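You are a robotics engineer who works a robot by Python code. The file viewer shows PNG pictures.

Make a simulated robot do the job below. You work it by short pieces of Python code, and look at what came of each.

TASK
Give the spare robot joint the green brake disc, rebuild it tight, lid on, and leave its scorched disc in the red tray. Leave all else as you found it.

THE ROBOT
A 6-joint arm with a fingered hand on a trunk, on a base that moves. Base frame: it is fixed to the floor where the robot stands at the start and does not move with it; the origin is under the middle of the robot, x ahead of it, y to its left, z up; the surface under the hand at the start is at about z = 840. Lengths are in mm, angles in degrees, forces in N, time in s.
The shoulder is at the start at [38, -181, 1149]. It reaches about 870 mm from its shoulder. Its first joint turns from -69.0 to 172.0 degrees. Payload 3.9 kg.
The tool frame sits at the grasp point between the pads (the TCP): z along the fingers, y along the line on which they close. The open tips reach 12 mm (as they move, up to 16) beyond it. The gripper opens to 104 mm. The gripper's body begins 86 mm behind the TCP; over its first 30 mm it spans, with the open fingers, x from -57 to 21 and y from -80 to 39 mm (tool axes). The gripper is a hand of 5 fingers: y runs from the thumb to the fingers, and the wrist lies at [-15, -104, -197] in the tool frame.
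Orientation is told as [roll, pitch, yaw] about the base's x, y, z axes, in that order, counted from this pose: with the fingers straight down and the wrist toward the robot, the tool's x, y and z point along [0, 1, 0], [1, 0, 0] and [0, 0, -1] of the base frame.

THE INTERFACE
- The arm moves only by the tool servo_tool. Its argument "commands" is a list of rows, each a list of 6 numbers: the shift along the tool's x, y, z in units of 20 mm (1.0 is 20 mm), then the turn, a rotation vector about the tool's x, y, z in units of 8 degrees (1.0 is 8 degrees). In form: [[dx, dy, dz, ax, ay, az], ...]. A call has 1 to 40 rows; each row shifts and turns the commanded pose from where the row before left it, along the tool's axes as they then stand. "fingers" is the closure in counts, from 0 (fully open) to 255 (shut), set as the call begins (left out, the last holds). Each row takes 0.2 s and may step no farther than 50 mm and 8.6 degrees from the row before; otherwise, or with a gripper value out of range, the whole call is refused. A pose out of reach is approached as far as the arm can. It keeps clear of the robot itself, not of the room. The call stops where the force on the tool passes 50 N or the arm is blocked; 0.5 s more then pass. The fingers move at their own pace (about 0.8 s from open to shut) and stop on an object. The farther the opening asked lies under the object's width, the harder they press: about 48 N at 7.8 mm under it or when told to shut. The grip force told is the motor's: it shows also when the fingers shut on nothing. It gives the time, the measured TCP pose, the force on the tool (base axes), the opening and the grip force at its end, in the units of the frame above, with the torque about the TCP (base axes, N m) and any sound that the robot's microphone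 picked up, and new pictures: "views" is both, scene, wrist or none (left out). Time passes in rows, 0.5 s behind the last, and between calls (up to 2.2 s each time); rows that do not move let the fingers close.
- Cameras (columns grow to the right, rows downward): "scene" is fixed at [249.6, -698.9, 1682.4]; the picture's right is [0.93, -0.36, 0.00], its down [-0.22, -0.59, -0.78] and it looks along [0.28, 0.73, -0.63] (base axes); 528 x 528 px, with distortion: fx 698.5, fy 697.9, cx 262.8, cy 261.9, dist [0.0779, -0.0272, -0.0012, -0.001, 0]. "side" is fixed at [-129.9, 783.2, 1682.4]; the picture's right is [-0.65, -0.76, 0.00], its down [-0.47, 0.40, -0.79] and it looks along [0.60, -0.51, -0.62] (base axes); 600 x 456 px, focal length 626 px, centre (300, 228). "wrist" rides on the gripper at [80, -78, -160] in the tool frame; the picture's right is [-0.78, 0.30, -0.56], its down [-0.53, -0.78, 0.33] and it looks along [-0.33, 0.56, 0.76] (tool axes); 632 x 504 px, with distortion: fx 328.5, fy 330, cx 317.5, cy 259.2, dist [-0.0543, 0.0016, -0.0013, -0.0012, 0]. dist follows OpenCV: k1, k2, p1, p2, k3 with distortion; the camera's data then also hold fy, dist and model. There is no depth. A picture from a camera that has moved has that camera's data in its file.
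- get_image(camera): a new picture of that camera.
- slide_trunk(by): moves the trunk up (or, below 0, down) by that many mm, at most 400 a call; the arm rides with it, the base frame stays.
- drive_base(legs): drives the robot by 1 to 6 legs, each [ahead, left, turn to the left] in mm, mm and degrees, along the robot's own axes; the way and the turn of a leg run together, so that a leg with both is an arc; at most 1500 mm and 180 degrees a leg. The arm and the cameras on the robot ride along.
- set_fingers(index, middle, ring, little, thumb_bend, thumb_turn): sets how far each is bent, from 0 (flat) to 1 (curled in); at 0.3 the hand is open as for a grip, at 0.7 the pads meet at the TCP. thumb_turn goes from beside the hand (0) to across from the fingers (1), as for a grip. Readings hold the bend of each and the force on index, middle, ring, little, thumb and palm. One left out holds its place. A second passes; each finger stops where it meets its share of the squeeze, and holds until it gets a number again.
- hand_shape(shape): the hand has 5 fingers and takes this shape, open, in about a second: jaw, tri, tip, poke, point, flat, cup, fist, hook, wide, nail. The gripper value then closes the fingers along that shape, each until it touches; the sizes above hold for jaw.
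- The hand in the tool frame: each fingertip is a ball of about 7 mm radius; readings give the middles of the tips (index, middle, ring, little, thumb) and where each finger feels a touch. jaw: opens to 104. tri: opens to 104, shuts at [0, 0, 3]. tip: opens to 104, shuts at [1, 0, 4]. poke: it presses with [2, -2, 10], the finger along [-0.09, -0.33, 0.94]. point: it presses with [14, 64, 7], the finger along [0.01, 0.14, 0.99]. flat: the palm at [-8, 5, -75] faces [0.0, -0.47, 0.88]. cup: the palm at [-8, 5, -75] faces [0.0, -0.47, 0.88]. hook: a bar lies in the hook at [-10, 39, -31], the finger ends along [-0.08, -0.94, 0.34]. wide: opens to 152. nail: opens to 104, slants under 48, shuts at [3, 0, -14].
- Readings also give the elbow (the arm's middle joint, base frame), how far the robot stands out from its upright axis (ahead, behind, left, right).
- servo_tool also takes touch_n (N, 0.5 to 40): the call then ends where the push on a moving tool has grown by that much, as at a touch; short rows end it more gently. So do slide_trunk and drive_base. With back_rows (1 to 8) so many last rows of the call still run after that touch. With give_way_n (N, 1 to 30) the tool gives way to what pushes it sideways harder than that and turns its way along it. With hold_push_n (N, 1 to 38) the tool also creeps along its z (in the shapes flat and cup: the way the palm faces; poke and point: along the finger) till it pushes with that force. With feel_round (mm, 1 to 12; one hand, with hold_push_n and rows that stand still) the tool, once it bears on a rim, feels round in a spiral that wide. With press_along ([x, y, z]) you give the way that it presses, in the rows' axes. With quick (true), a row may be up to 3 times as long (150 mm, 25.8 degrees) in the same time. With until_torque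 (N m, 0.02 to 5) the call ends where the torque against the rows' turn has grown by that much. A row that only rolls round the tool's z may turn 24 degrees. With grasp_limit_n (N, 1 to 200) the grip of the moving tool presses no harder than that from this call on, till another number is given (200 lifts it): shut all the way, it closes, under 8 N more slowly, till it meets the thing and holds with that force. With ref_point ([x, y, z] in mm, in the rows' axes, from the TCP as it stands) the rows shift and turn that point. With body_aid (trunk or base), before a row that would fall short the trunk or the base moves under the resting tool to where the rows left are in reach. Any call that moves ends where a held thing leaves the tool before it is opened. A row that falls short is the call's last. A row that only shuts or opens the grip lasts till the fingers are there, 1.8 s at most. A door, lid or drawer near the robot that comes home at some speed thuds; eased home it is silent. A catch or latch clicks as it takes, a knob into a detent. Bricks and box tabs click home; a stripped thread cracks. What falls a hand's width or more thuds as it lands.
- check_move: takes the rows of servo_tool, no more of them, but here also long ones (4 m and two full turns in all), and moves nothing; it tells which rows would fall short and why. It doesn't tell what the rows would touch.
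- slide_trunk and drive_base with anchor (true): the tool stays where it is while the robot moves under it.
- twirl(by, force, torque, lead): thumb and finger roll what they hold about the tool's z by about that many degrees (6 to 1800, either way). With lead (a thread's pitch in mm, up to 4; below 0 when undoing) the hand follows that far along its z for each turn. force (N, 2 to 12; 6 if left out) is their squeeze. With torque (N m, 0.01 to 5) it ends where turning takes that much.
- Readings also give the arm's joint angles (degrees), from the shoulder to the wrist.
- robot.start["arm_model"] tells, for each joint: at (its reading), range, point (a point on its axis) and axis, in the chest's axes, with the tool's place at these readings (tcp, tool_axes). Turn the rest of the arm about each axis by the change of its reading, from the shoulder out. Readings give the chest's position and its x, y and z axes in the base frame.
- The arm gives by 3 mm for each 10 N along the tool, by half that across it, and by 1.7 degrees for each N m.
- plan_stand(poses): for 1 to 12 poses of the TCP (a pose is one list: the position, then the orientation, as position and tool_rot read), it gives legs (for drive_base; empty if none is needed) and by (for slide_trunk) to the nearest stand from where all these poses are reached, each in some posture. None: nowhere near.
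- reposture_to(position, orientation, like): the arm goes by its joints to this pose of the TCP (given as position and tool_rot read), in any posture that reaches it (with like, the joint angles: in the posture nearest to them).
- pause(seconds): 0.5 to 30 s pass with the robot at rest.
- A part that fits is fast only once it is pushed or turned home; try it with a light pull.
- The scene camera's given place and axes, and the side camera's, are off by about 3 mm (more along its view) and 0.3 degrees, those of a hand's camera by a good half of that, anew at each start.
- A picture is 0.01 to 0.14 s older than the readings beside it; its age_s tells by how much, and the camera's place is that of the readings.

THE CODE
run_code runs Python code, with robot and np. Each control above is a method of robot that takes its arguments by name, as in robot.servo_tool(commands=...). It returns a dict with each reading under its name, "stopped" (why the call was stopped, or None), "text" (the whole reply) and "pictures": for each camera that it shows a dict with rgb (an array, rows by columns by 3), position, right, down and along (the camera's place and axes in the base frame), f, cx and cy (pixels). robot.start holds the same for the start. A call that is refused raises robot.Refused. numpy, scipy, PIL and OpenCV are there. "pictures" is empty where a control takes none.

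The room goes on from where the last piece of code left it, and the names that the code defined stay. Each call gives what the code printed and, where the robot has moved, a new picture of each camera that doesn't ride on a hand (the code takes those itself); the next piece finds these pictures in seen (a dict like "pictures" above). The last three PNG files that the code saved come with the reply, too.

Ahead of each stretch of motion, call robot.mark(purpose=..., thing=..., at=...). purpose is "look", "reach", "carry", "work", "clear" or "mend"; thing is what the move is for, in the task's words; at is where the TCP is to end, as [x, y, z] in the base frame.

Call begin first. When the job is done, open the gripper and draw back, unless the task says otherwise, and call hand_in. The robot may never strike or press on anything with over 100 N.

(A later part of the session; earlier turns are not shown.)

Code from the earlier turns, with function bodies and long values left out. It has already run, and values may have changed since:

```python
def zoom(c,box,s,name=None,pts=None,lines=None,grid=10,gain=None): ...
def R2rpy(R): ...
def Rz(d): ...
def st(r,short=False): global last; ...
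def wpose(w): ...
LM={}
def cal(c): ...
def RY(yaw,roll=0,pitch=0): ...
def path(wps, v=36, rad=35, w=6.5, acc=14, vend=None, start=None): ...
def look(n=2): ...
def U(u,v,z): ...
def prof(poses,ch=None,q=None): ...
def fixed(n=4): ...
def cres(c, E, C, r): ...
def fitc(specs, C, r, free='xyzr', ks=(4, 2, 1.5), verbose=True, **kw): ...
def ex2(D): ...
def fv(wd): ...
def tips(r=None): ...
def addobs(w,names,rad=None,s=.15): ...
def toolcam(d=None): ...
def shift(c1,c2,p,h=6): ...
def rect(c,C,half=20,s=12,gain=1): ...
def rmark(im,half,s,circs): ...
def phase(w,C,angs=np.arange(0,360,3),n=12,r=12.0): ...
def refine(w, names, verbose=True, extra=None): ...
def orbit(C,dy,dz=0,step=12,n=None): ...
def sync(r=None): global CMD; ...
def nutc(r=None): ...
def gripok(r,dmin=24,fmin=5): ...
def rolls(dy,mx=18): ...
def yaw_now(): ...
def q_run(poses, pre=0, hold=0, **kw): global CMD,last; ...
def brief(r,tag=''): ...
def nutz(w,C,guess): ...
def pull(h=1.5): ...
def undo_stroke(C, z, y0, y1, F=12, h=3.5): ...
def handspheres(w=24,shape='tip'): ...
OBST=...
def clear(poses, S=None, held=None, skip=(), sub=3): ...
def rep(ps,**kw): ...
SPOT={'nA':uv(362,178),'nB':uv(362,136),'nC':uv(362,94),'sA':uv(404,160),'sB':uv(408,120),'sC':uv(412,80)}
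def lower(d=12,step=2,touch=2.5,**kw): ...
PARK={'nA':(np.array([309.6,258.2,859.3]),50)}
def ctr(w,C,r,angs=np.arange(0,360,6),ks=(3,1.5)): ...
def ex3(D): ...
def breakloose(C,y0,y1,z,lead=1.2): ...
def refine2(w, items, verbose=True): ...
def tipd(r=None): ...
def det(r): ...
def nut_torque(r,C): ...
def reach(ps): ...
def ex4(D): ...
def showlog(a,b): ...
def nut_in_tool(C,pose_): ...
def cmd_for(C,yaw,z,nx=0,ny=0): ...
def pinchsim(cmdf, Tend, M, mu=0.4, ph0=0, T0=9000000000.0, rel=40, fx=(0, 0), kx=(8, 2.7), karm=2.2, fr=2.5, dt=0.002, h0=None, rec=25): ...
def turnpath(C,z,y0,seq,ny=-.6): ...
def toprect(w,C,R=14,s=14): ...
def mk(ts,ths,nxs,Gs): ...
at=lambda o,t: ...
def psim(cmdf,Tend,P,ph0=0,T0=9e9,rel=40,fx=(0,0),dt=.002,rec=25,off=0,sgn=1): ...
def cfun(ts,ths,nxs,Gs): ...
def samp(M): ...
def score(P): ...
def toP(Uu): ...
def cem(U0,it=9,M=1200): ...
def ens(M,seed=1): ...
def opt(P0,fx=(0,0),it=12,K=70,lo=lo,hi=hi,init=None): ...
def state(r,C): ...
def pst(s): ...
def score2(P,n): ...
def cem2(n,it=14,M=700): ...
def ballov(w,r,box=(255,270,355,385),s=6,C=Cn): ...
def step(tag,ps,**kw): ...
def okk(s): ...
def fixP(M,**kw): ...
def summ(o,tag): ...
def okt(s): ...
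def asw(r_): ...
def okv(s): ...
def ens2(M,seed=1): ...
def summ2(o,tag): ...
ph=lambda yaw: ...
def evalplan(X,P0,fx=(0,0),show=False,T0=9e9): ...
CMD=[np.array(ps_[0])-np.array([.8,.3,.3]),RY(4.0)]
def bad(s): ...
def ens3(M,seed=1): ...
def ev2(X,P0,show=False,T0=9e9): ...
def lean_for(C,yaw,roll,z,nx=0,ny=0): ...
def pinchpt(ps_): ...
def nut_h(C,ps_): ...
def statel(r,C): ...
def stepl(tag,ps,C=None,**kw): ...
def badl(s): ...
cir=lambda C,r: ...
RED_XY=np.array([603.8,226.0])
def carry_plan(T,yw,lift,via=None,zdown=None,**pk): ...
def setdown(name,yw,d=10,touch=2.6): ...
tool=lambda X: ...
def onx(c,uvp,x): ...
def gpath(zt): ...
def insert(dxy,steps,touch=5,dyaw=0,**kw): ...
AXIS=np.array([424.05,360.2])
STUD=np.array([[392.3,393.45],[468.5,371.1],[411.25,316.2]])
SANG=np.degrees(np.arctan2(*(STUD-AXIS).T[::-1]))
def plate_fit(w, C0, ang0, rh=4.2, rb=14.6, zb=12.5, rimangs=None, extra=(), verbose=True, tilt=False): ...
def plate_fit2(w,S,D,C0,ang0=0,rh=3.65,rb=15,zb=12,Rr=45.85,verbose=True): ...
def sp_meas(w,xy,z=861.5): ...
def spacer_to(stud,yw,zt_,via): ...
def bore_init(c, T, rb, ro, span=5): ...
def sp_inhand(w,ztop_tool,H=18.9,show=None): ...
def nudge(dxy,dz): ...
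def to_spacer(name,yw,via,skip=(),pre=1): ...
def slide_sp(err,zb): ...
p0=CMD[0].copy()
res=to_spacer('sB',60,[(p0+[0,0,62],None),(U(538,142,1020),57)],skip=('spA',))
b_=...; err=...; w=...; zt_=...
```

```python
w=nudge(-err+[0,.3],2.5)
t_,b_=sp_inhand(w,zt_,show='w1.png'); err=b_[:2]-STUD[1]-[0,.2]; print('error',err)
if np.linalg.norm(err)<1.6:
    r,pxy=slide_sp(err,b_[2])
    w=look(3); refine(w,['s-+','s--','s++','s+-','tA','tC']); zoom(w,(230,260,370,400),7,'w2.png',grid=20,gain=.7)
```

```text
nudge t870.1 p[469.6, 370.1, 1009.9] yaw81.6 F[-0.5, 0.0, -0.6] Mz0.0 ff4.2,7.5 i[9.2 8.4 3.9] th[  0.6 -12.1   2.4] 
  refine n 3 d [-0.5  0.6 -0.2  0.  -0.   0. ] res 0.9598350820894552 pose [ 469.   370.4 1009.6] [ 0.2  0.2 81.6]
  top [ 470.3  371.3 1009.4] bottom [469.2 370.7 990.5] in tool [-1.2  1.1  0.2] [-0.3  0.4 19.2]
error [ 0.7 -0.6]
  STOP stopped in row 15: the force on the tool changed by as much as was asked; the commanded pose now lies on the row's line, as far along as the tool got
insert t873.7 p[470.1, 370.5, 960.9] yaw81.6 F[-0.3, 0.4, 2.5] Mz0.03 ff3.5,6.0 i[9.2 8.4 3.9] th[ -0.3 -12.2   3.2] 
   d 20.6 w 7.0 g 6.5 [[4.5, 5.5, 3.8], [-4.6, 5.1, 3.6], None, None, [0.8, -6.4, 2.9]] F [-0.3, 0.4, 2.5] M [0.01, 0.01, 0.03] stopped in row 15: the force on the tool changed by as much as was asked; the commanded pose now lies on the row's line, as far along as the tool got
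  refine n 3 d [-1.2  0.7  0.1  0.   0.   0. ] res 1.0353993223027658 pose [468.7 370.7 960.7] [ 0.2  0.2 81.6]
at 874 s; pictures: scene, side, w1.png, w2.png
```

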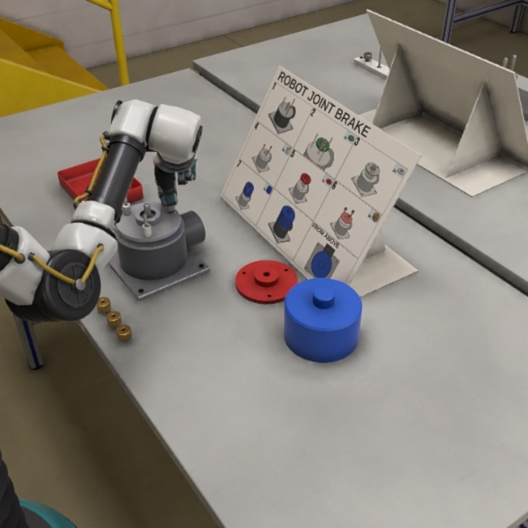

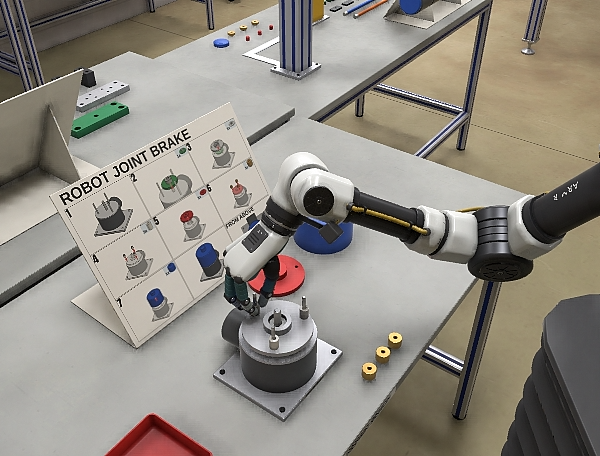

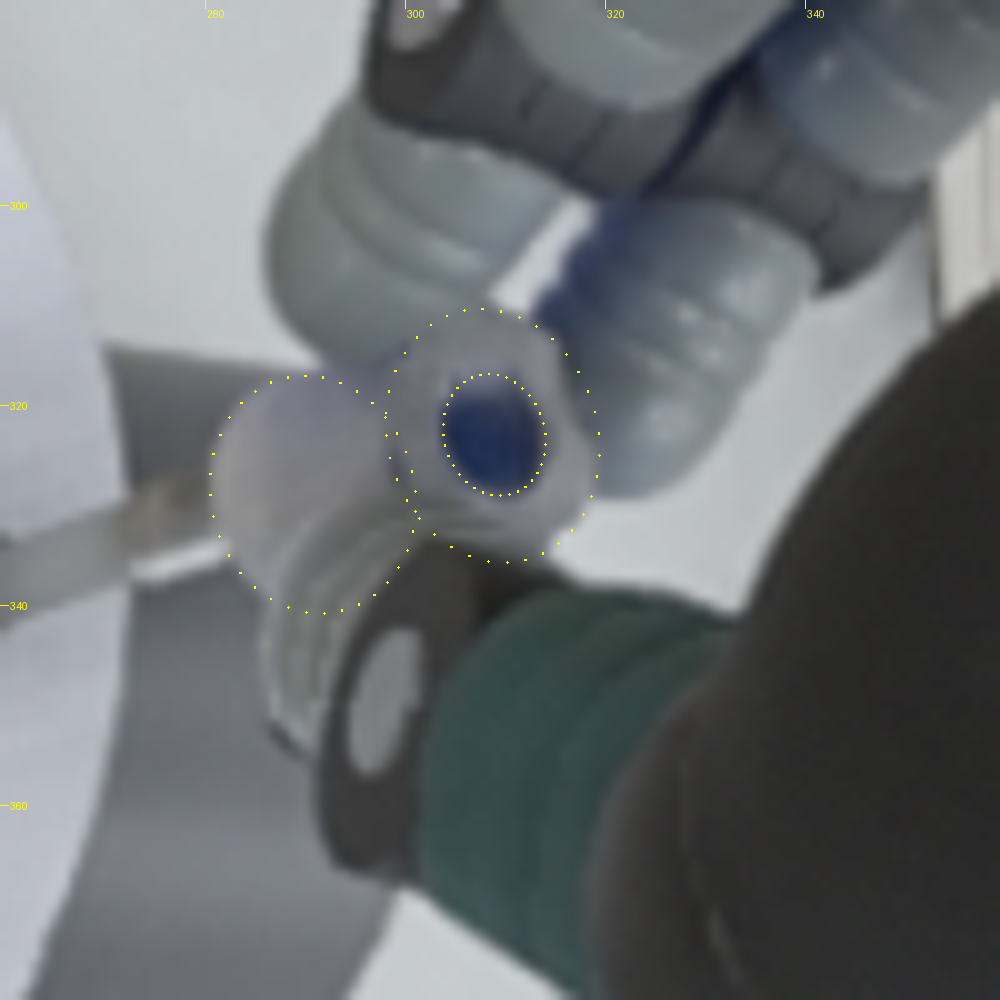

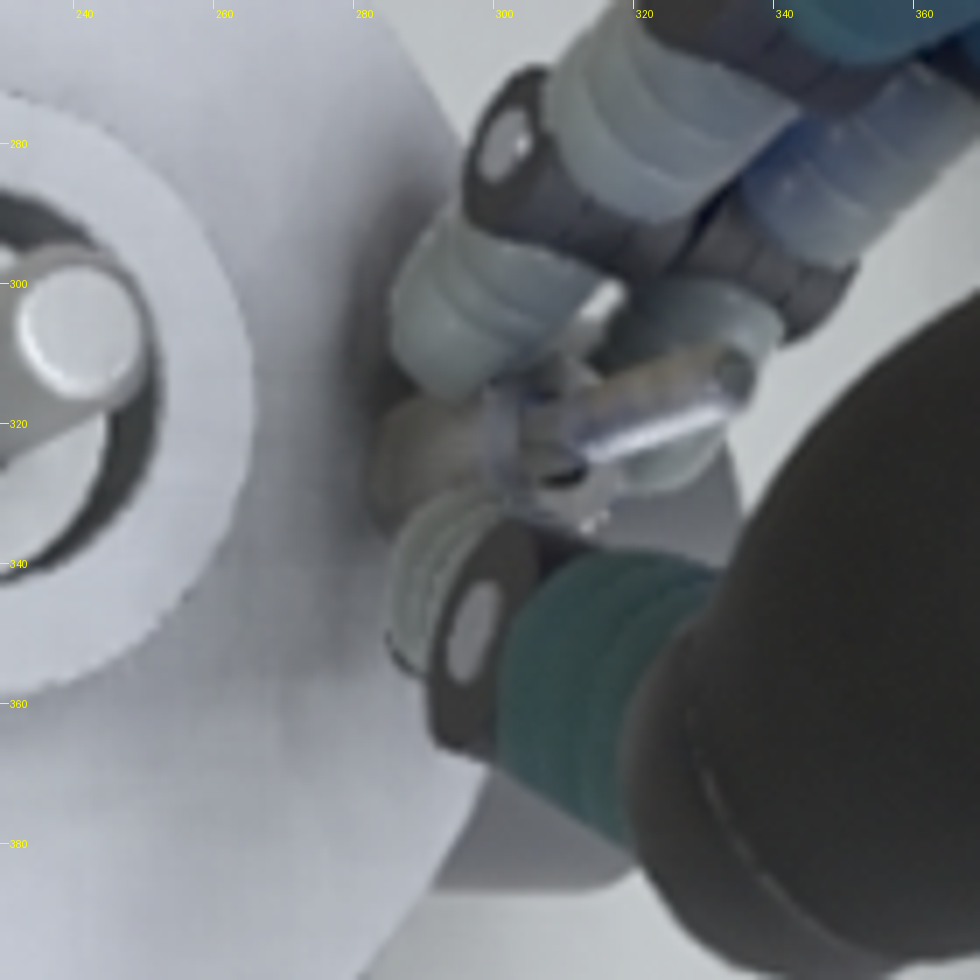

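```python
OBST['spB']=(*STUD[1],8,963)
CMD[0]=w['pose'][0].copy(); CMD[1]=RY(81.6); p0=CMD[0].copy(); top=p0+[0,0,52]
robot.mark(purpose='clear',thing='third spacer',at=[float(x) for x in top])
r=q_run(path([(top,None)],v=24,acc=10,vend=12),pre=1,fingers=fv(27)); brief(r,'up')
g=cmd_for(RED_XY,53,864.3,0,0.3)
ps=path([(np.array([560,280,1010]),64),(g[0]+[0,0,50],53),g],rad=[50,25],vend=3)
ok=reach(ps); pr=rep(ps,S=handspheres(58,'tri'),skip=('red','redhub'))
if ok[0] and not r['stopped']:
    robot.mark(purpose='reach',thing='red plate',at=[float(x) for x in g[0]])
    r=q_run(ps,hold=1,fingers=fv(58)); brief(r,'down')
    if not r['stopped'] and np.linalg.norm(r['ft_force'])<4:
        r=q_run([],hold=3,fingers=255,grasp_limit_n=24); brief(r,'grip'); det(r); print(r['fingertips'],r['finger forces'])
    w=look(3); refine(w,['s+-']); c=cal(w); W_RED3=w
    for a in SANG[[0,2]]: fitc([(c,np.arange(0,360,10))],[RED_XY[0]+46*np.cos(np.radians(a)),RED_XY[1]+46*np.sin(np.radians(a)),850.7],3.7,free='xyr',ks=(3,2,1.3))
    x,L=plate_fit(w,[*RED_XY,850.7],0,rh=3.65,rb=7,zb=12.5)
    zoom(c,(190,230,380,440),5,'w2.png',grid=20,lines=L)
    S,D=fixed(4); cs=cal(S); cd=cal(D); zoom(cd,(235,280,325,360),12,'d.png',grid=20,lines=[cir([*s,961.9],7.3) for s in STUD])
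```

```text
up t875.7 p[469.7, 369.2, 1011.5] yaw81.6 F[-0.6, 0.3, -0.6] Mz0.01 ff0.1,0.0 i[ 9.4 20.9  3.1] th[ -0.7 -20.5   2.5] 
rows 12 margin 29.0 smin 67.0 dq 5.0 [(22.1, 'stB', [486.0, 354.0, 1012.0]), (37.8, 'lid', [604.0, 226.0, 864.0]), (41.1, 'spB', [486.0, 354.0, 1012.0]), (47.0, 'shaft', [471.0, 369.0, 1013.0])]
down t878.7 p[603.8, 225.4, 864.3] yaw53.4 F[0.1, 0.4, 0.1] Mz-0.01 ff0.1,0.0 i[ 8.6 35.8  3.7] th[ -0.5 -36.7   3.1] 
grip t880.5 p[603.6, 225.5, 864.4] yaw53.5 F[-0.15, 0.49, -0.2] Mz0.0 ff11.2,22.0 i[ 9.  25.5  4.2] th[ -0.5 -25.9   3.7] 
   d 51.4 w 35.5 g 23.9 [[7.8, 22.2, 4.3], [-7.6, 23.3, 3.8], None, None, [-0.6, -21.9, 3.0]] F [-1.0, 1.3, 0.8] M [-0.01, -0.01, 0.0] None
[[9.0, 25.5, 4.2], [-10.2, 26.5, 4.1], [-25.6, -5.8, -62.6], [-36.0, -7.9, -68.7], [-0.5, -25.9, 3.7]] [11.2, 10.2, 0.0, 0.0, 22.0, 0.1]
  refine n 1 d [-1.1  0.3  0.1  0.   0.   0. ] res 0.23789667000883696 pose [602.3 225.7 864.1] [-0.2  0.  53.5]
  fit [570.6 257.9 850.7   3.7] med|res| 0.07 n 36
  fit [592.3 181.2 850.7   3.6] med|res| 0.19 n 36
  plate [603.4 225.7 851.5   2.2   0.    0. ] med 0.19 124
at 881 s; pictures: scene, side, w2.png, d.png
```

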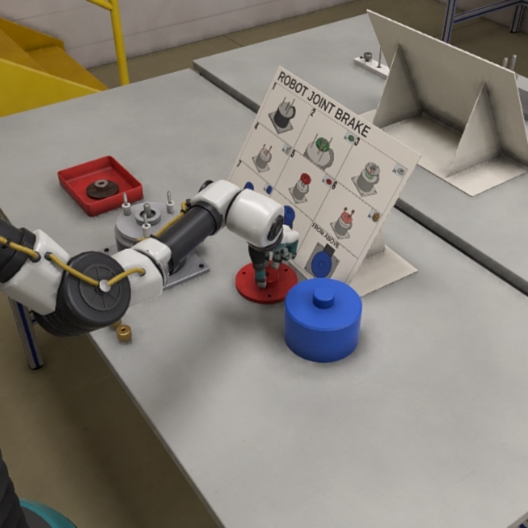

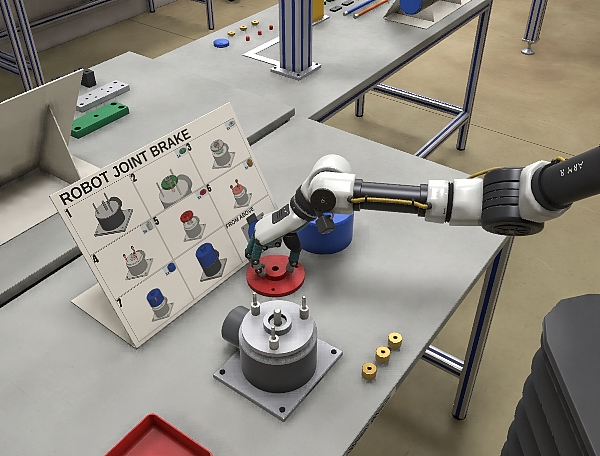

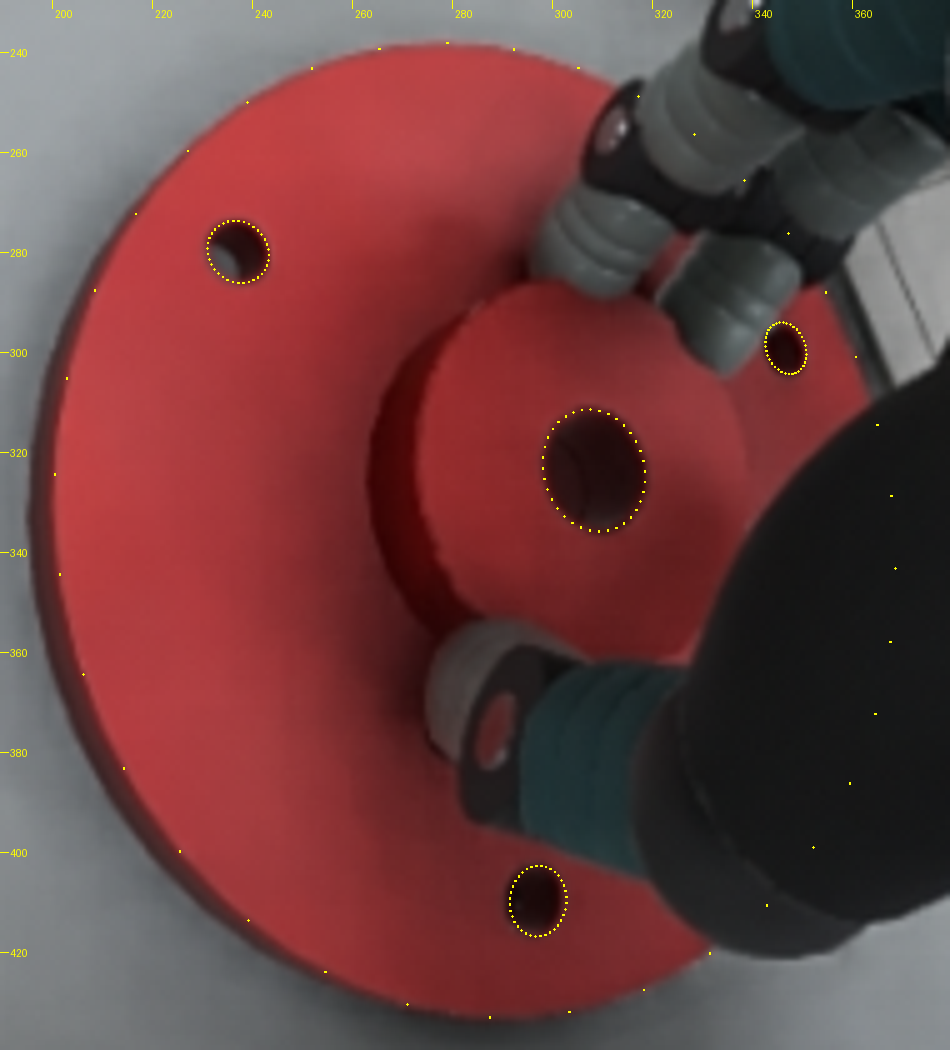

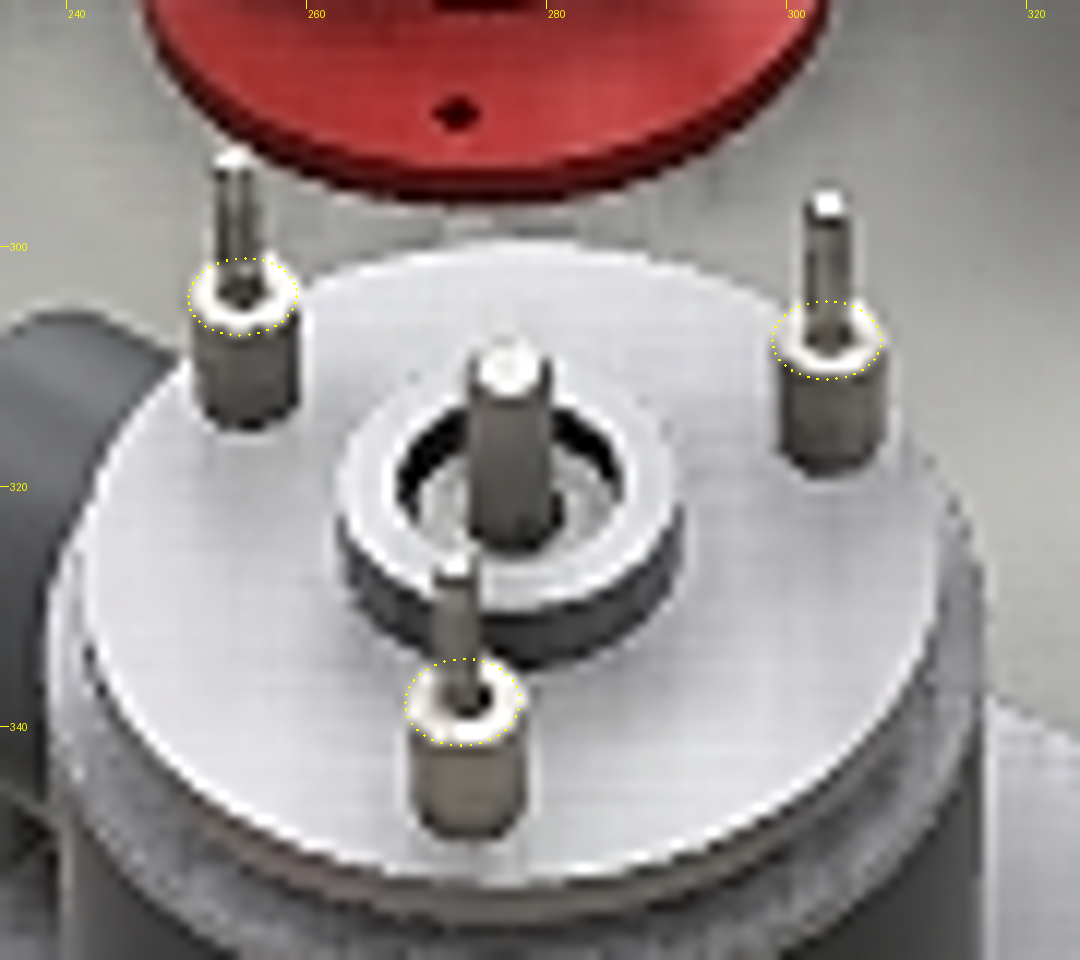

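```python
P_=W_RED3['pose']; off=x[:2]-P_[0][:2]; dy=-x[3]; print('off',off,'dyaw',dy)
CMD[0]=P_[0].copy(); CMD[1]=RY(53.5); p0=CMD[0].copy()
yw=53.5+dy; up=(np.r_[AXIS-off,1014.0],RY(yw))
ps=path([(p0+[0,0,60],None),(U(618,160,1032),52.5),(up[0]+[4,-2,20],yw),(up[0]+[0,0,9],yw),up],rad=[30,50,12,4],v=32,acc=10,vend=3)
ok=reach(ps); print(ok); pr=rep(ps,S=handspheres(45,'tri'),held=(58,21.5),skip=('red','redhub')); print(pr[:,:3].tolist())
if ok[0] and pr[:,4].min()>25:
    robot.mark(purpose='carry',thing='red plate: onto the studs and spacers',at=[float(up[0][0]),float(up[0][1]),985.])
    r=q_run(ps,hold=2); brief(r,'over'); det(r)
    w=look(3); refine(w,['s-+','s--']); c=cal(w)
    S,D=fixed(4); cs=cal(S); cd=cal(D)
    zt=w['pose'][0][2]-13.2
    x1,L=plate_fit(w,[*AXIS,zt],0,rh=3.65,rb=7,zb=12.3); x,L=plate_fit2(w,S,D,x1[:3],x1[3],rb=7,zb=12.3)
    zoom(c,(190,230,380,440),5,'w2.png',grid=20,lines=L,pts=[LM[k] for k in ('tA','tB','tC')]); zoom(cd,(230,270,325,350),12,'d.png',grid=20,lines=L,pts=[LM[k] for k in ('tA','tB','tC')])
```

```text
off [ 1.1 -0.1] dyaw -2.214323427476155
(True, 'every row is in reach')
rows 16 margin 22.0 smin 68.0 dq 5.0 [(4.0, 'stB', [423.0, 360.0, 1014.0]), (4.5, 'stA', [423.0, 360.0, 1014.0]), (4.5, 'stC', [423.0, 360.0, 1014.0]), (16.5, 'shaft', [423.0, 360.0, 1014.0])]
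[[602.0, 226.0, 871.0], [602.0, 226.0, 886.0], [602.0, 227.0, 911.0], [597.0, 237.0, 938.0], [588.0, 252.0, 962.0], [580.0, 269.0, 985.0], [570.0, 285.0, 1007.0], [552.0, 302.0, 1024.0], [528.0, 316.0, 1032.0], [501.0, 328.0, 1033.0], [473.0, 339.0, 1033.0], [450.0, 349.0, 1034.0], [432.0, 356.0, 1033.0], [424.0, 360.0, 1025.0], [423.0, 360.0, 1017.0], [423.0, 360.0, 1014.0]]
over t884.3 p[424.9, 360.9, 1012.7] yaw50.9 F[0.0, 0.15, -4.83] Mz0.04 ff11.9,21.7 i[ 9.9 24.7  3.1] th[ -0.5 -25.9   3.7] 
   d 50.6 w 34.4 g 24.1 [[8.3, 21.9, 4.3], [-7.5, 23.0, 4.3], None, None, [1.0, -22.6, 2.9]] F [0.1, 1.1, -4.8] M [-0.01, 0.03, 0.04] None
  refine n 2 d [ 0.1 -0.1  0.1 -0.  -0.  -0. ] res 0.5673283201544876 pose [ 425.3  361.2 1013. ] [-0.1  0.2 50.9]
  plate [ 426.   361.3 1000.1    1.3    0.     0. ] med 0.18 112
  plate2 [426.12, 361.37, 999.34, 1.33, 0.6, 0.88] med 0.21 267
at 884 s; pictures: scene, side, w2.png, d.png
```

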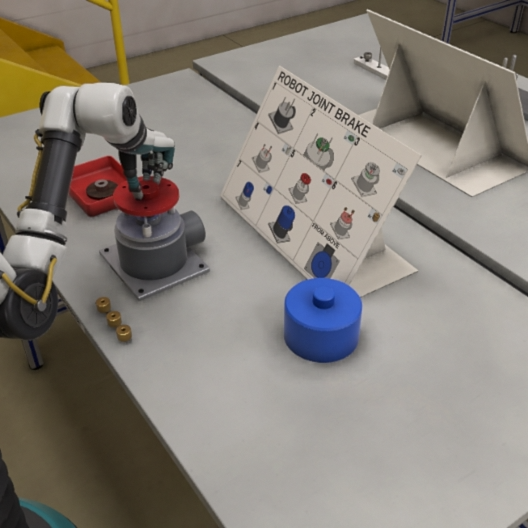

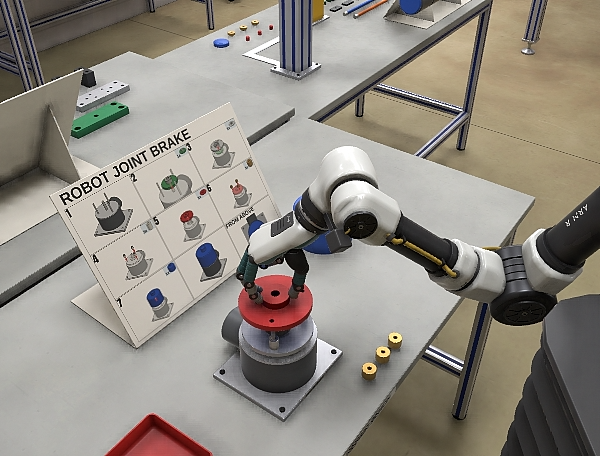

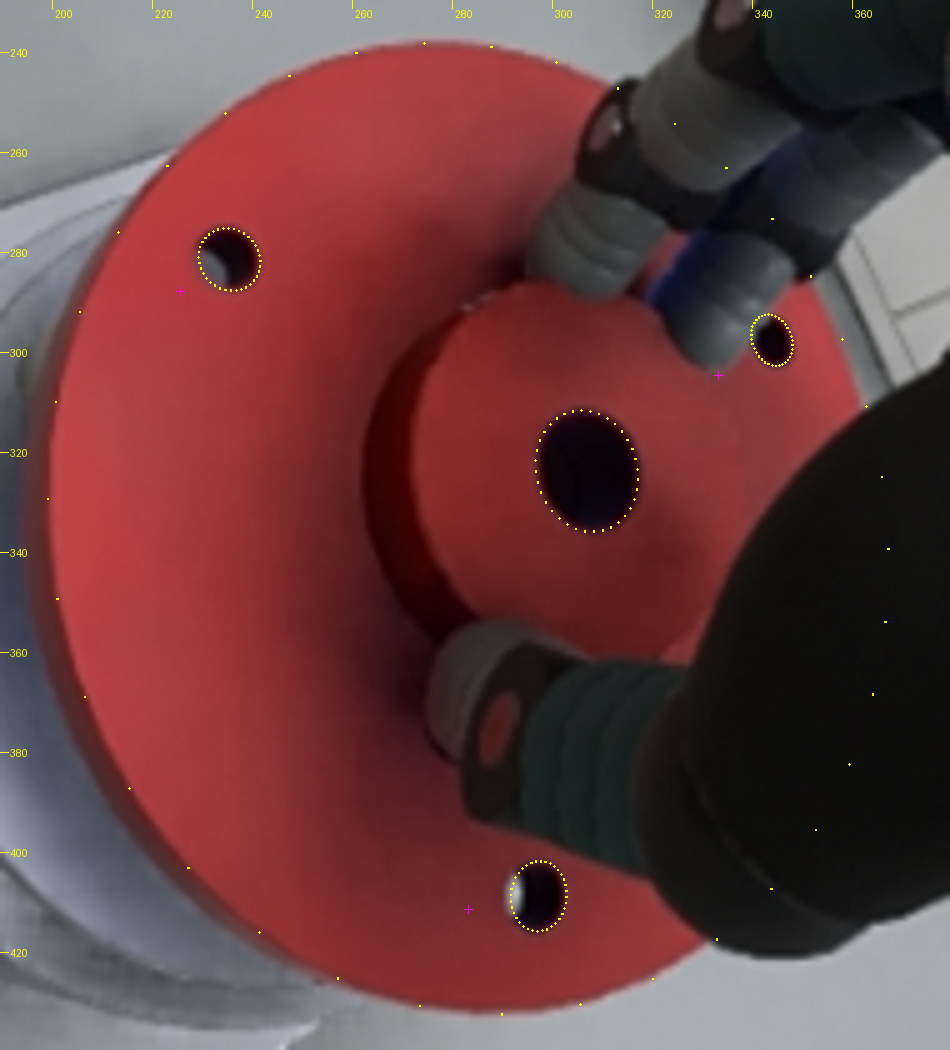

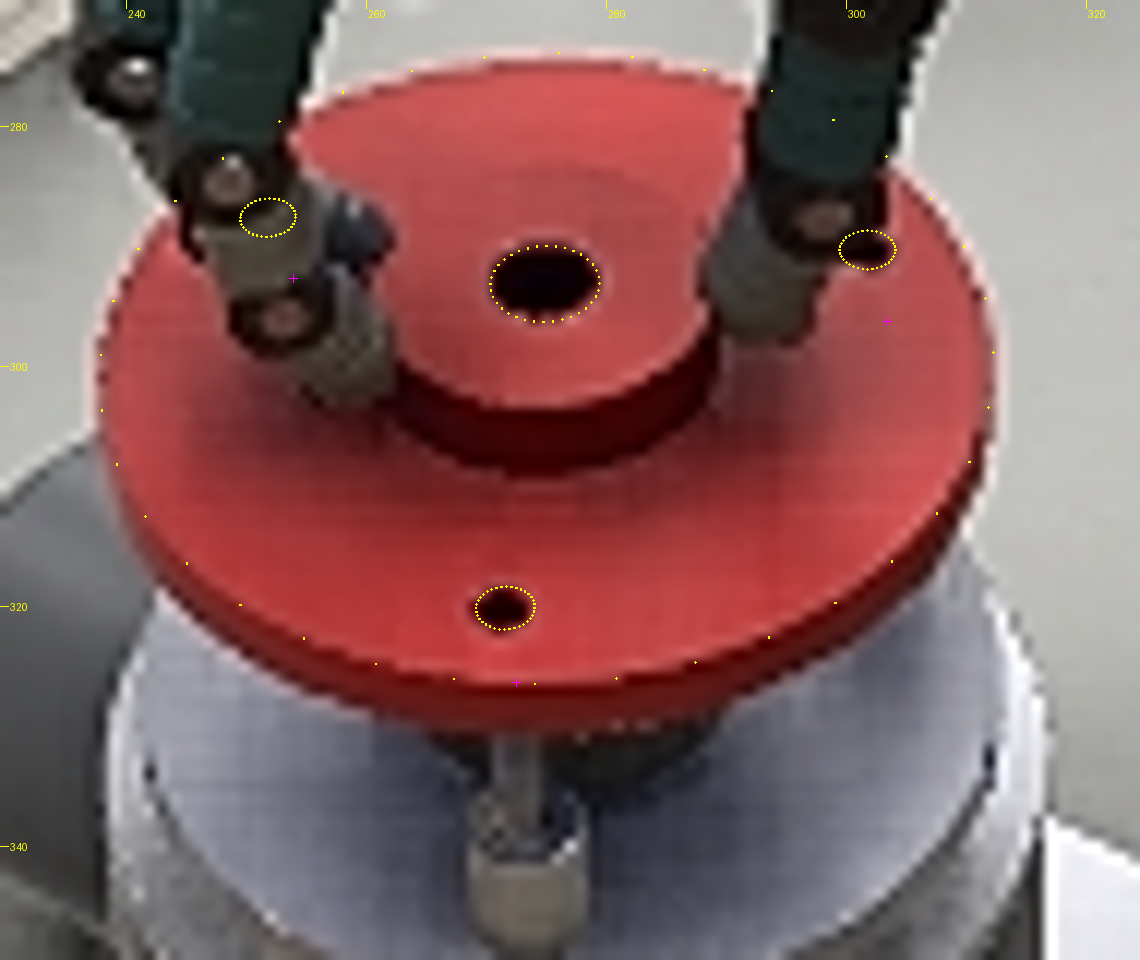

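```python
r=q_run([(CMD[0]+np.r_[AXIS-x[:2],-.8],Rz(-x[3])@CMD[1])],hold=1); brief(r,'nudge')
w=look(3); refine(w,['s-+','s--']); c=cal(w); S,D=fixed(4); cs=cal(S); cd=cal(D)
x1,L=plate_fit(w,[*AXIS,w['pose'][0][2]-13.2],0,rh=3.65,rb=7,zb=12.3); x,L=plate_fit2(w,S,D,x1[:3],x1[3],rb=7,zb=12.3)
if np.linalg.norm(x[:2]-AXIS)<1.1 and abs(x[3])<.8:
    r,pxy=insert((AXIS-x[:2])*.8,[1.5,2,2.5,3,4,4,4,3,2,1.5,1.3,1.3,1.3,1.3],touch=6,dyaw=-x[3])
    w=look(3); refine(w,['s-+','s--','tA']); c=cal(w); S,D=fixed(3); cs=cal(S); cd=cal(D)
    zt=w['pose'][0][2]-13.2
    xg=fitc([(c,np.r_[np.arange(75,110,3),np.arange(225,255,3)]),(cd,np.r_[np.arange(-70,-15,4),np.arange(80,220,4)]),(cs,np.arange(190,330,5))],[*AXIS,zt],57.7,free='xyz',ks=(2,1.3))
    L=[cir(xg[:3],57.7)]
    zoom(c,(170,230,400,450),5,'w2.png',grid=20,lines=L); zoom(cd,(230,270,325,370),11,'d.png',grid=20,lines=L)
```

```text
nudge t884.9 p[423.5, 359.5, 1012.0] yaw49.8 F[0.8, -0.3, -4.4] Mz0.01 ff11.8,21.7 i[ 9.9 24.7  3.1] th[ -0.5 -25.9   3.7] 
  refine n 2 d [-0.1  0.1  0.2 -0.   0.   0. ] res 0.7937030847467952 pose [ 423.2  359.8 1012.4] [ 0.   0.3 49.9]
  plate [423.9 360.  999.6   0.1   0.    0. ] med 0.18 109
  plate2 [423.77, 360.07, 998.66, 0.15, 0.85, 1.05] med 0.2 269
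  STOP stopped in row 14: the force on the tool changed by as much as was asked; the commanded pose now lies on the row's line, as far along as the tool got
insert t888.3 p[424.2, 360.4, 985.4] yaw49.9 F[0.1, 0.2, -2.4] Mz0.0 ff12.2,22.9 i[ 9.9 24.7  3.1] th[ -0.1 -26.5   2.8] 
   d 51.2 w 34.6 g 23.7 [[8.2, 20.5, 4.2], [-7.1, 22.4, 3.9], None, None, [0.3, -22.3, 3.2]] F [0.1, 0.2, -2.4] M [-0.02, 0.01, 0.0] stopped in row 14: the force on the tool changed by as much as was asked; the commanded pose now lies on the row's line, as far along as the tool got
  refine n 2 d [-0.2  0.5  0.3  0.   0.  -0. ] res 0.5626381336725217 pose [423.5 360.4 985.7] [-0.   0.3 49.8]
  fit [424.  360.4 972.1  57.7] med|res| 0.16 n 80
at 888 s; pictures: scene, side, w2.png, d.png
```

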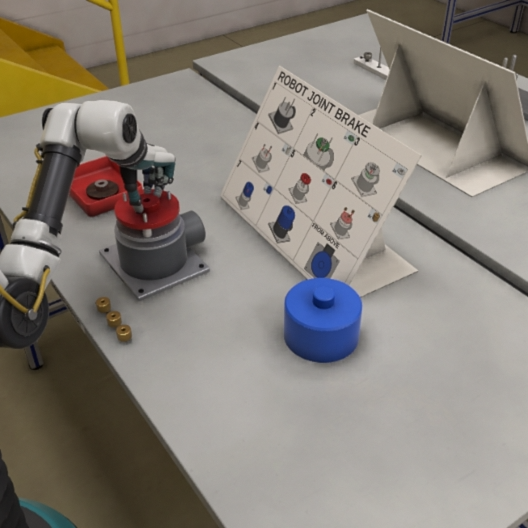

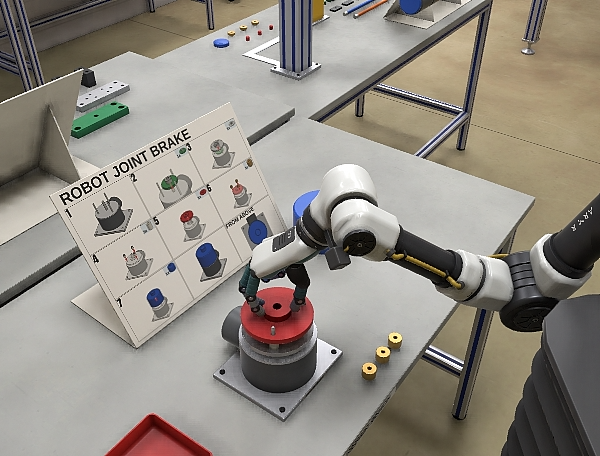

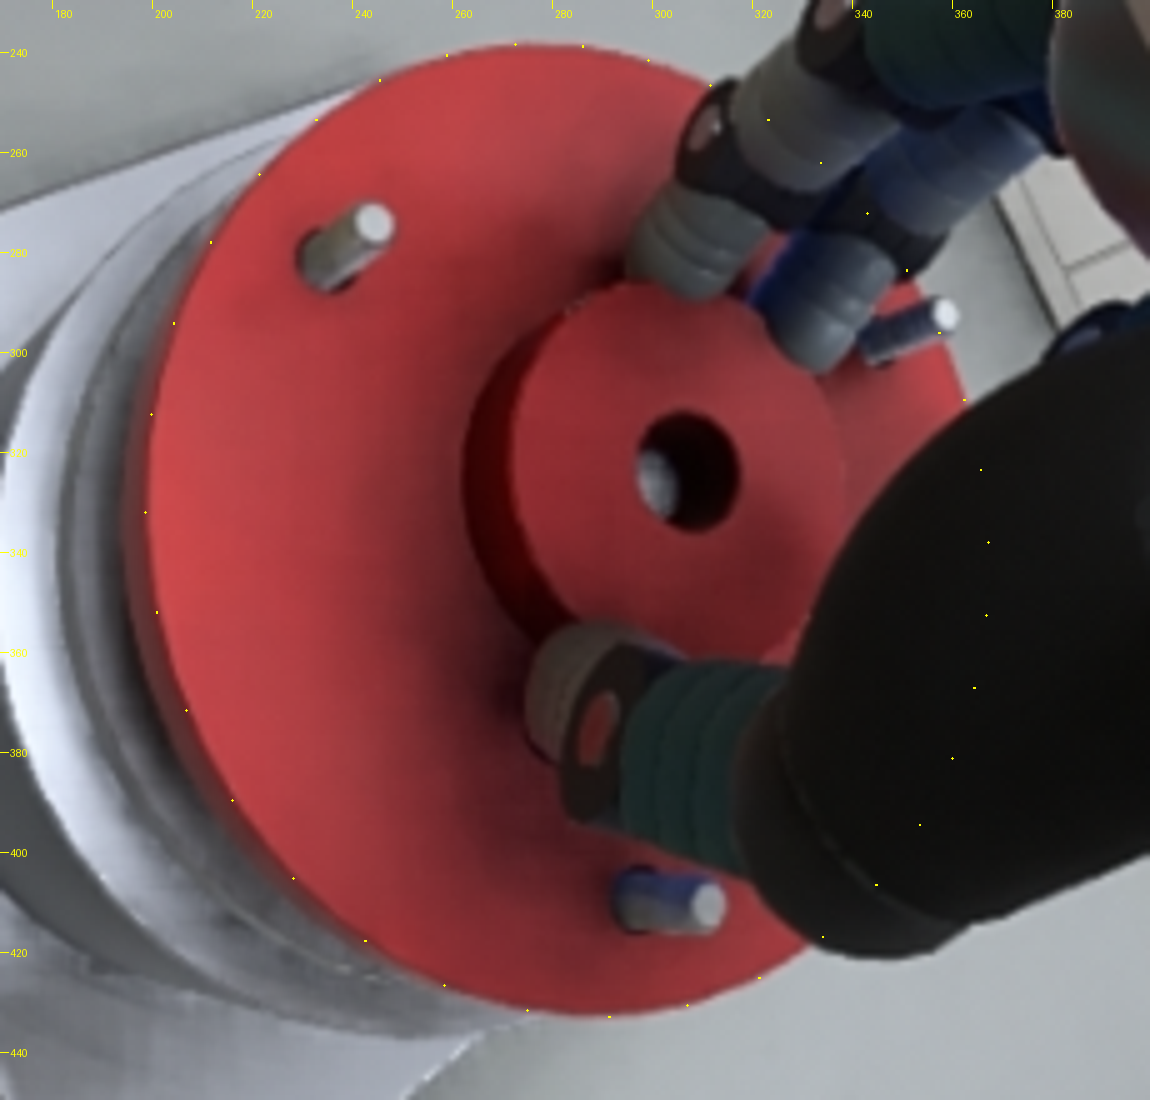

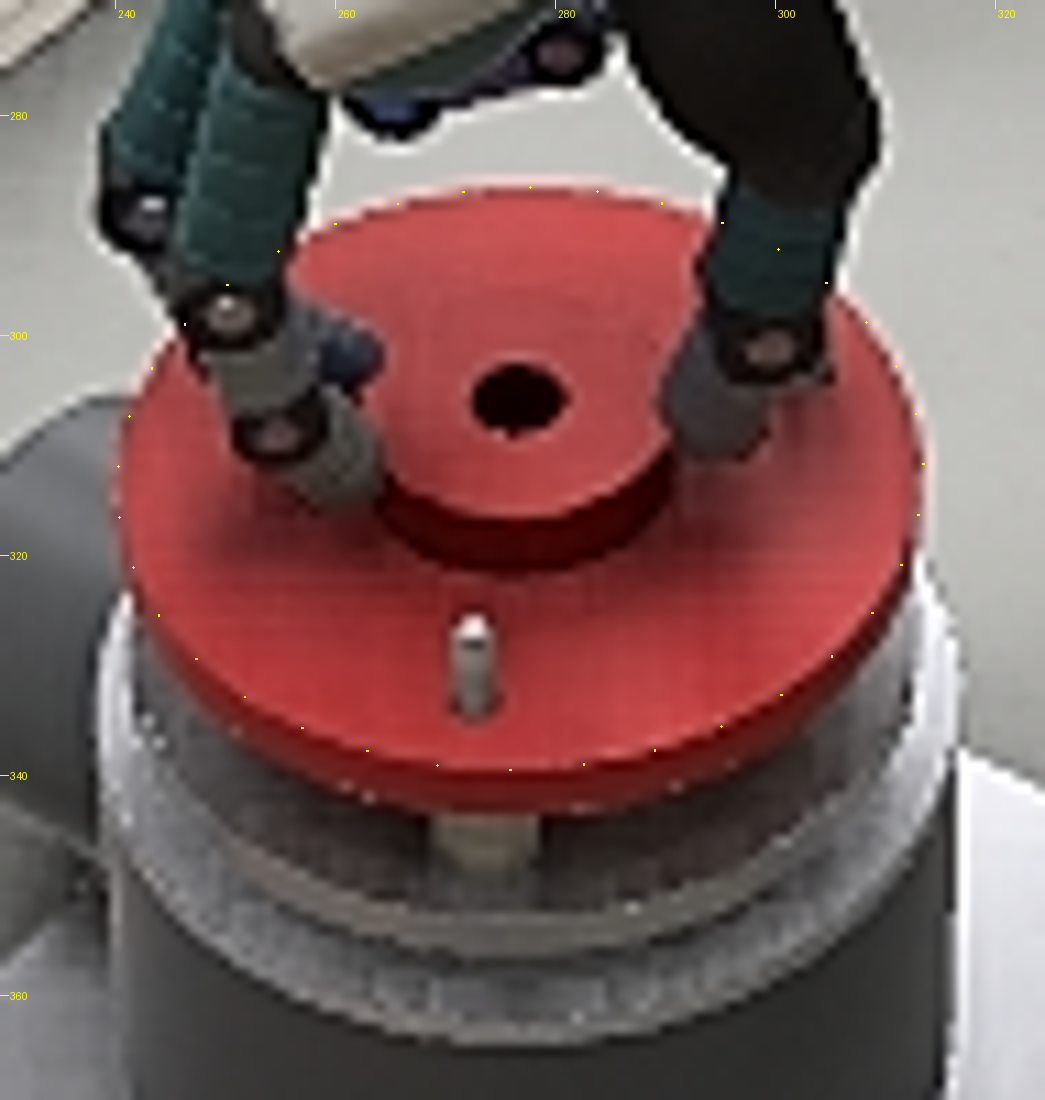

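```python
for k in ('grey','ghub','shaft','spA','spB','spC','red','redhub'): OBST.pop(k,None)
OBST['stack']=(*AXIS,58,972.5); OBST['hub']=(*AXIS,22.7,985)
CMD[0]=w['pose'][0].copy(); CMD[1]=RY(49.9); p0=CMD[0].copy(); top=p0+[0,0,34]
robot.mark(purpose='clear',thing='red plate',at=[float(x) for x in top])
r=q_run(path([(top,None)],v=20,acc=9,vend=8),pre=1,fingers=fv(56)); brief(r,'up')
r=robot.hand_shape(shape='tip'); st(r,True)
def nut_meas(w,xy,z,span=5):
    c=cal(w); T=bore_init(c,np.r_[xy,z],3.5,7.3,span); x=fitc([(c,np.arange(0,360,10))],T,3.5,free='xy',ks=(1.5,1),verbose=False)
    x2=fitc([(c,np.arange(0,360,6))],x[:3],11.9,free='xy',ks=(1.5,1.2),verbose=False); return (x[:2]+x2[:2])/2
def to_nut(name,via,skip=(),pre=0,yw=50):
    xy=PARK[name][0][:2]; g=cmd_for(xy,yw,858.9,.3,0); up=(g[0]+[0,0,22],g[1])
    ps=path(via+[(up[0]+[0,0,22],yw),up],rad=[13]*(len(via)-1)+[40,12],w=7.5,vend=4)
    ok=reach(ps+[g]); pr=rep(ps,S=handspheres(34),skip=('p'+name[1],)+skip); print(pr[:,:3].tolist())
    if not(ok[0] and pr[:,4].min()>25): print(ok); return None
    robot.mark(purpose='reach',thing='brass nut',at=[float(x) for x in g[0]])
    r=q_run(ps,pre=pre,hold=1,fingers=fv(34)); brief(r,'over')
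    w=look(2); P_=wpose(w); m=nut_meas(w,xy,862.1); CMD[0]=P_[0].copy(); g=cmd_for(m,yw,858.9,.3,0); print('  seen',m,'move',g[0]-CMD[0])
    r=q_run(path([g],v=10,acc=6,vend=3),hold=1); brief(r,'down')
    w=look(2); P_=wpose(w); m=nut_meas(w,m,862.1); e=(np.r_[m,862.1]-P_[0])@P_[1]; print('  in tool',e)
    return w,e
res=to_nut('nA',[(np.array([350,282,1012]),50)])
if res:
    w,e=res; zoom(w,(250,260,380,390),7,'w1.png',grid=20); zt_=e[2]
```

```text
up t891.0 p[424.1, 360.0, 1018.1] yaw49.8 F[0.3, 0.2, 0.8] Mz-0.06 ff0.0,0.0 i[ 8.8 34.3  4.5] th[  0.5 -36.1   2.2] 
t891.9 pos[424.1, 359.9, 1018.1] rot[0.1, 0.2, 49.8] F[-0.3, 0.5, -1.1] M[-0.01, -0.01, -0.01] w99.9 g0.1
   stops so far: 1, the hardest at 61 N
rows 10 margin 8.0 smin 44.0 dq 8.0 [(17.5, 'pB', [310.0, 258.0, 881.0]), (20.5, 'hub', [393.0, 328.0, 1016.0]), (22.8, 'stack', [329.0, 269.0, 954.0]), (23.3, 'stC', [377.0, 311.0, 1015.0])]
[[417.0, 353.0, 1019.0], [401.0, 336.0, 1017.0], [377.0, 311.0, 1015.0], [353.0, 287.0, 1003.0], [337.0, 274.0, 976.0], [325.0, 267.0, 943.0], [315.0, 261.0, 917.0], [310.0, 258.0, 897.0], [310.0, 258.0, 885.0], [310.0, 258.0, 881.0]]
over t895.0 p[309.0, 260.3, 879.2] yaw49.8 F[-0.3, 0.5, 0.7] Mz-0.01 ff0.0,0.0 i[ 1.2 23.8  4. ] th[ -0.3 -25.4   2.7] 
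  seen [310.4 259.7] move [  2.1  -0.1 -19.9]
down t896.1 p[311.0, 259.9, 859.1] yaw49.8 F[0.2, -0.2, -0.1] Mz0.02 ff0.0,0.0 i[ 1.2 23.8  4. ] th[ -0.3 -25.4   2.7] 
  in tool [ 1.2 -1.1 -3.4]
at 896 s; pictures: scene, side, w1.png
```

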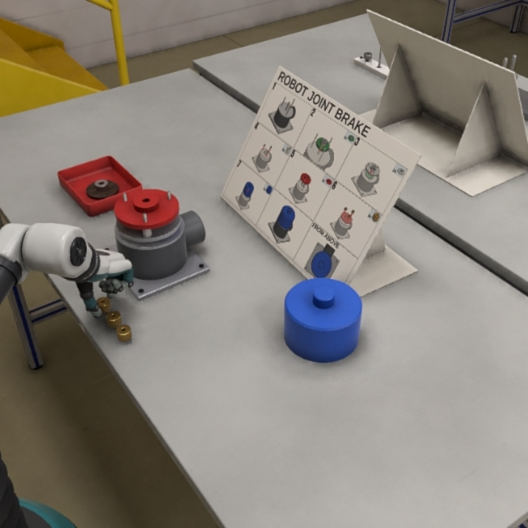

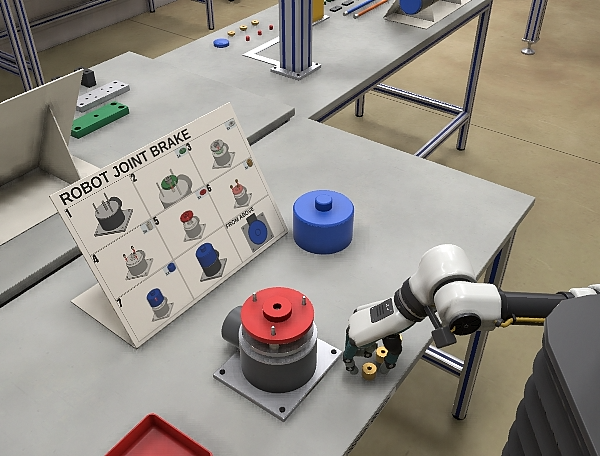

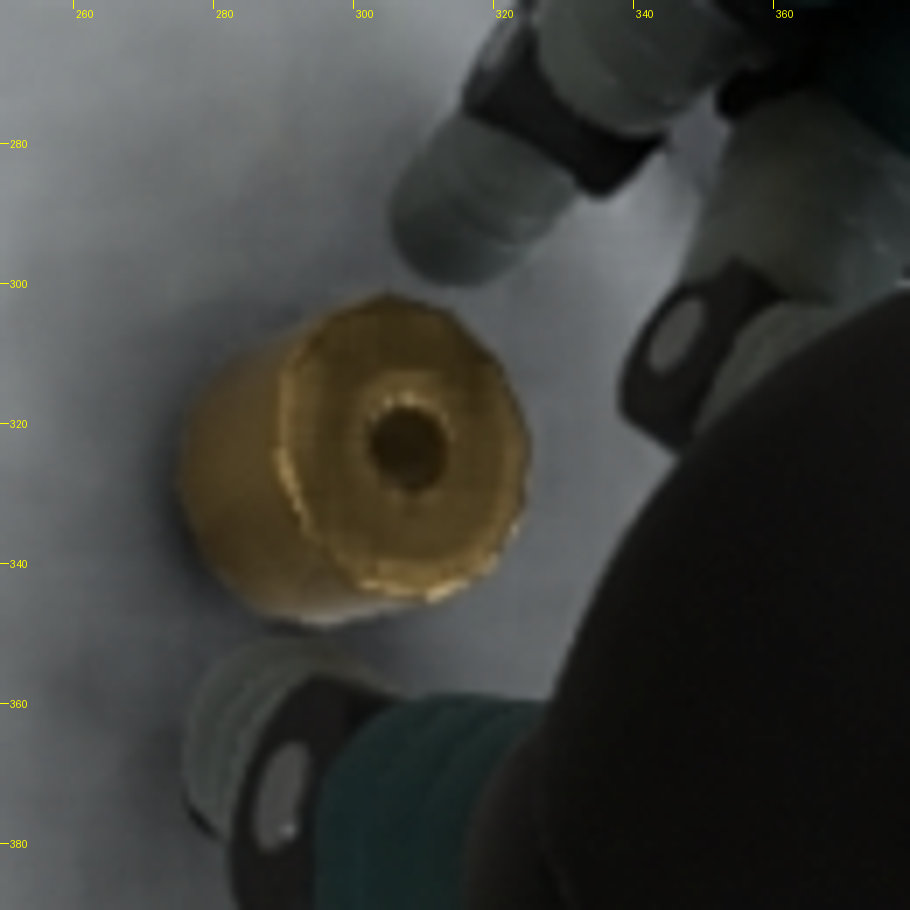

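```python
def nut_inhand(w,ztop_tool,H=19.5,show=None):
    c=cal(w); p,R=w.get('pose') or wpose(w); yw=R2rpy(R)[2]; T0=p+R@np.array([.3,0,ztop_tool])
    t=np.r_[nut_meas(w,T0[:2],T0[2]),T0[2]]
    b=fitc([(c,yw+np.arange(55,170,4))],t-[0,0,H],11.9,free='xy',ks=(3,1.5,1.2),verbose=False,minc=2)
    if show: zoom(c,(260,280,360,380),9,show,grid=20,lines=[cir(t,3.5),cir(t,11.9),cir(b[:3],11.9)],gain=.7)
    print('  top',t,'bottom',b[:3],'in tool',(t-p)@R,(b[:3]-p)@R); return t,b[:3]
t_,b_=nut_inhand(w,zt_)
def nut_to(stud,yw,zt_,via):
    r=q_run([],hold=2,fingers=255,grasp_limit_n=12); brief(r,'grip'); det(r)
    if not gripok(r): return None
    w=look(2); CMD[0]=wpose(w)[0].copy(); t_,b_=nut_inhand(w,zt_,show='w1.png'); p,R=wpose(w); bt=((b_+t_)/2-p)@R; bt[2]=zt_+19.5
    up=cmd_for(stud,yw,987.7+5+bt[2],bt[0],bt[1]); p0=CMD[0].copy()
    ps=path([(p0+[0,0,40],None)]+via+[(up[0]+[0,0,20],yw),(up[0]+[0,0,8],yw),up],rad=[18]+[40]*len(via)+[12,4],w=7.5,vend=3)
    ok=reach(ps); pr=rep(ps[1:],S=handspheres(24),held=(12,17))
    if not(ok[0] and pr[:,4].min()>25): print(ok); return None
    robot.mark(purpose='carry',thing='brass nut: onto its stud',at=[float(up[0][0]),float(up[0][1]),995.])
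    r=q_run(ps,hold=2); brief(r,'over'); det(r)
    w=look(3); refine(w,['s-+','s--','s++','s+-']); return w
del OBST['pA']
w=nut_to(STUD[0],97,zt_,[(np.array([335,300,1015]),68)])
if w:
    t_,b_=nut_inhand(w,zt_,show='w2.png'); err=b_[:2]-STUD[0]; print('error',err,t_[:2]-STUD[0])
    S,D=fixed(4); cs=cal(S); cd=cal(D); L=[cir(t_,11.9),cir(b_,11.9),cir(t_,3.5)]
    zoom(cd,(245,295,300,345),16,'d.png',grid=20,lines=L,pts=[LM['tA']],gain=.7)
```

```text
top [309.3 260.3 862.1] bottom [307.7 260.4 842.6] in tool [ 1.2 -1.1 -3.4] [ 2.6 -2.  16.1]
grip t897.7 p[310.9, 259.8, 858.9] yaw49.8 F[-0.04, -0.03, 0.17] Mz-0.04 ff11.4,11.3 i[ 0.9 15.3  3.8] th[ -0.1 -16.6   2.8] 
   d 31.9 w 17.8 g 11.7 [[0.0, 11.5, 4.2], None, None, None, [1.1, -11.8, 2.8]] F [0.4, -0.3, 0.2] M [-0.01, -0.01, -0.04] None
  top [310.4 260.4 861.8] bottom [311.8 260.8 842.3] in tool [ 0.5 -0.1 -3.4] [-0.3  1.1 16.1]
rows 11 margin 8.0 smin 43.0 dq 9.0 [(3.8, 'stA', [392.0, 393.0, 1009.0]), (10.8, 'hub', [392.0, 393.0, 1012.0]), (14.8, 'pB', [311.0, 260.0, 870.0]), (19.3, 'stack', [392.0, 393.0, 1009.0])]
over t901.6 p[393.7, 392.4, 1009.7] yaw96.8 F[-0.33, -0.06, -0.74] Mz0.02 ff11.1,11.0 i[ 0.9 15.3  3.8] th[  0.9 -16.9   3.4] 
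   d 32.2 w 18.1 g 11.8 [[0.5, 11.0, 3.0], None, None, None, [1.2, -12.3, 2.8]] F [-0.9, 1.1, 0.1] M [0.03, 0.03, 0.02] None
  refine n 3 d [ 0.   1.2 -0.2  0.   0.   0.1] res 12.951413933511446 pose [ 394.   392.2 1009.2] [ 0.  -0.1 96.8]
  top [ 393.2  391.9 1012.6] bottom [393.8 393.4 993.1] in tool [ 0.9 -0.1 -3.4] [ 0.   1.2 16.1]
error [ 1.5 -0. ] [ 0.9 -1.5]
at 902 s; pictures: scene, side, w1.png, w2.png, d.png
```

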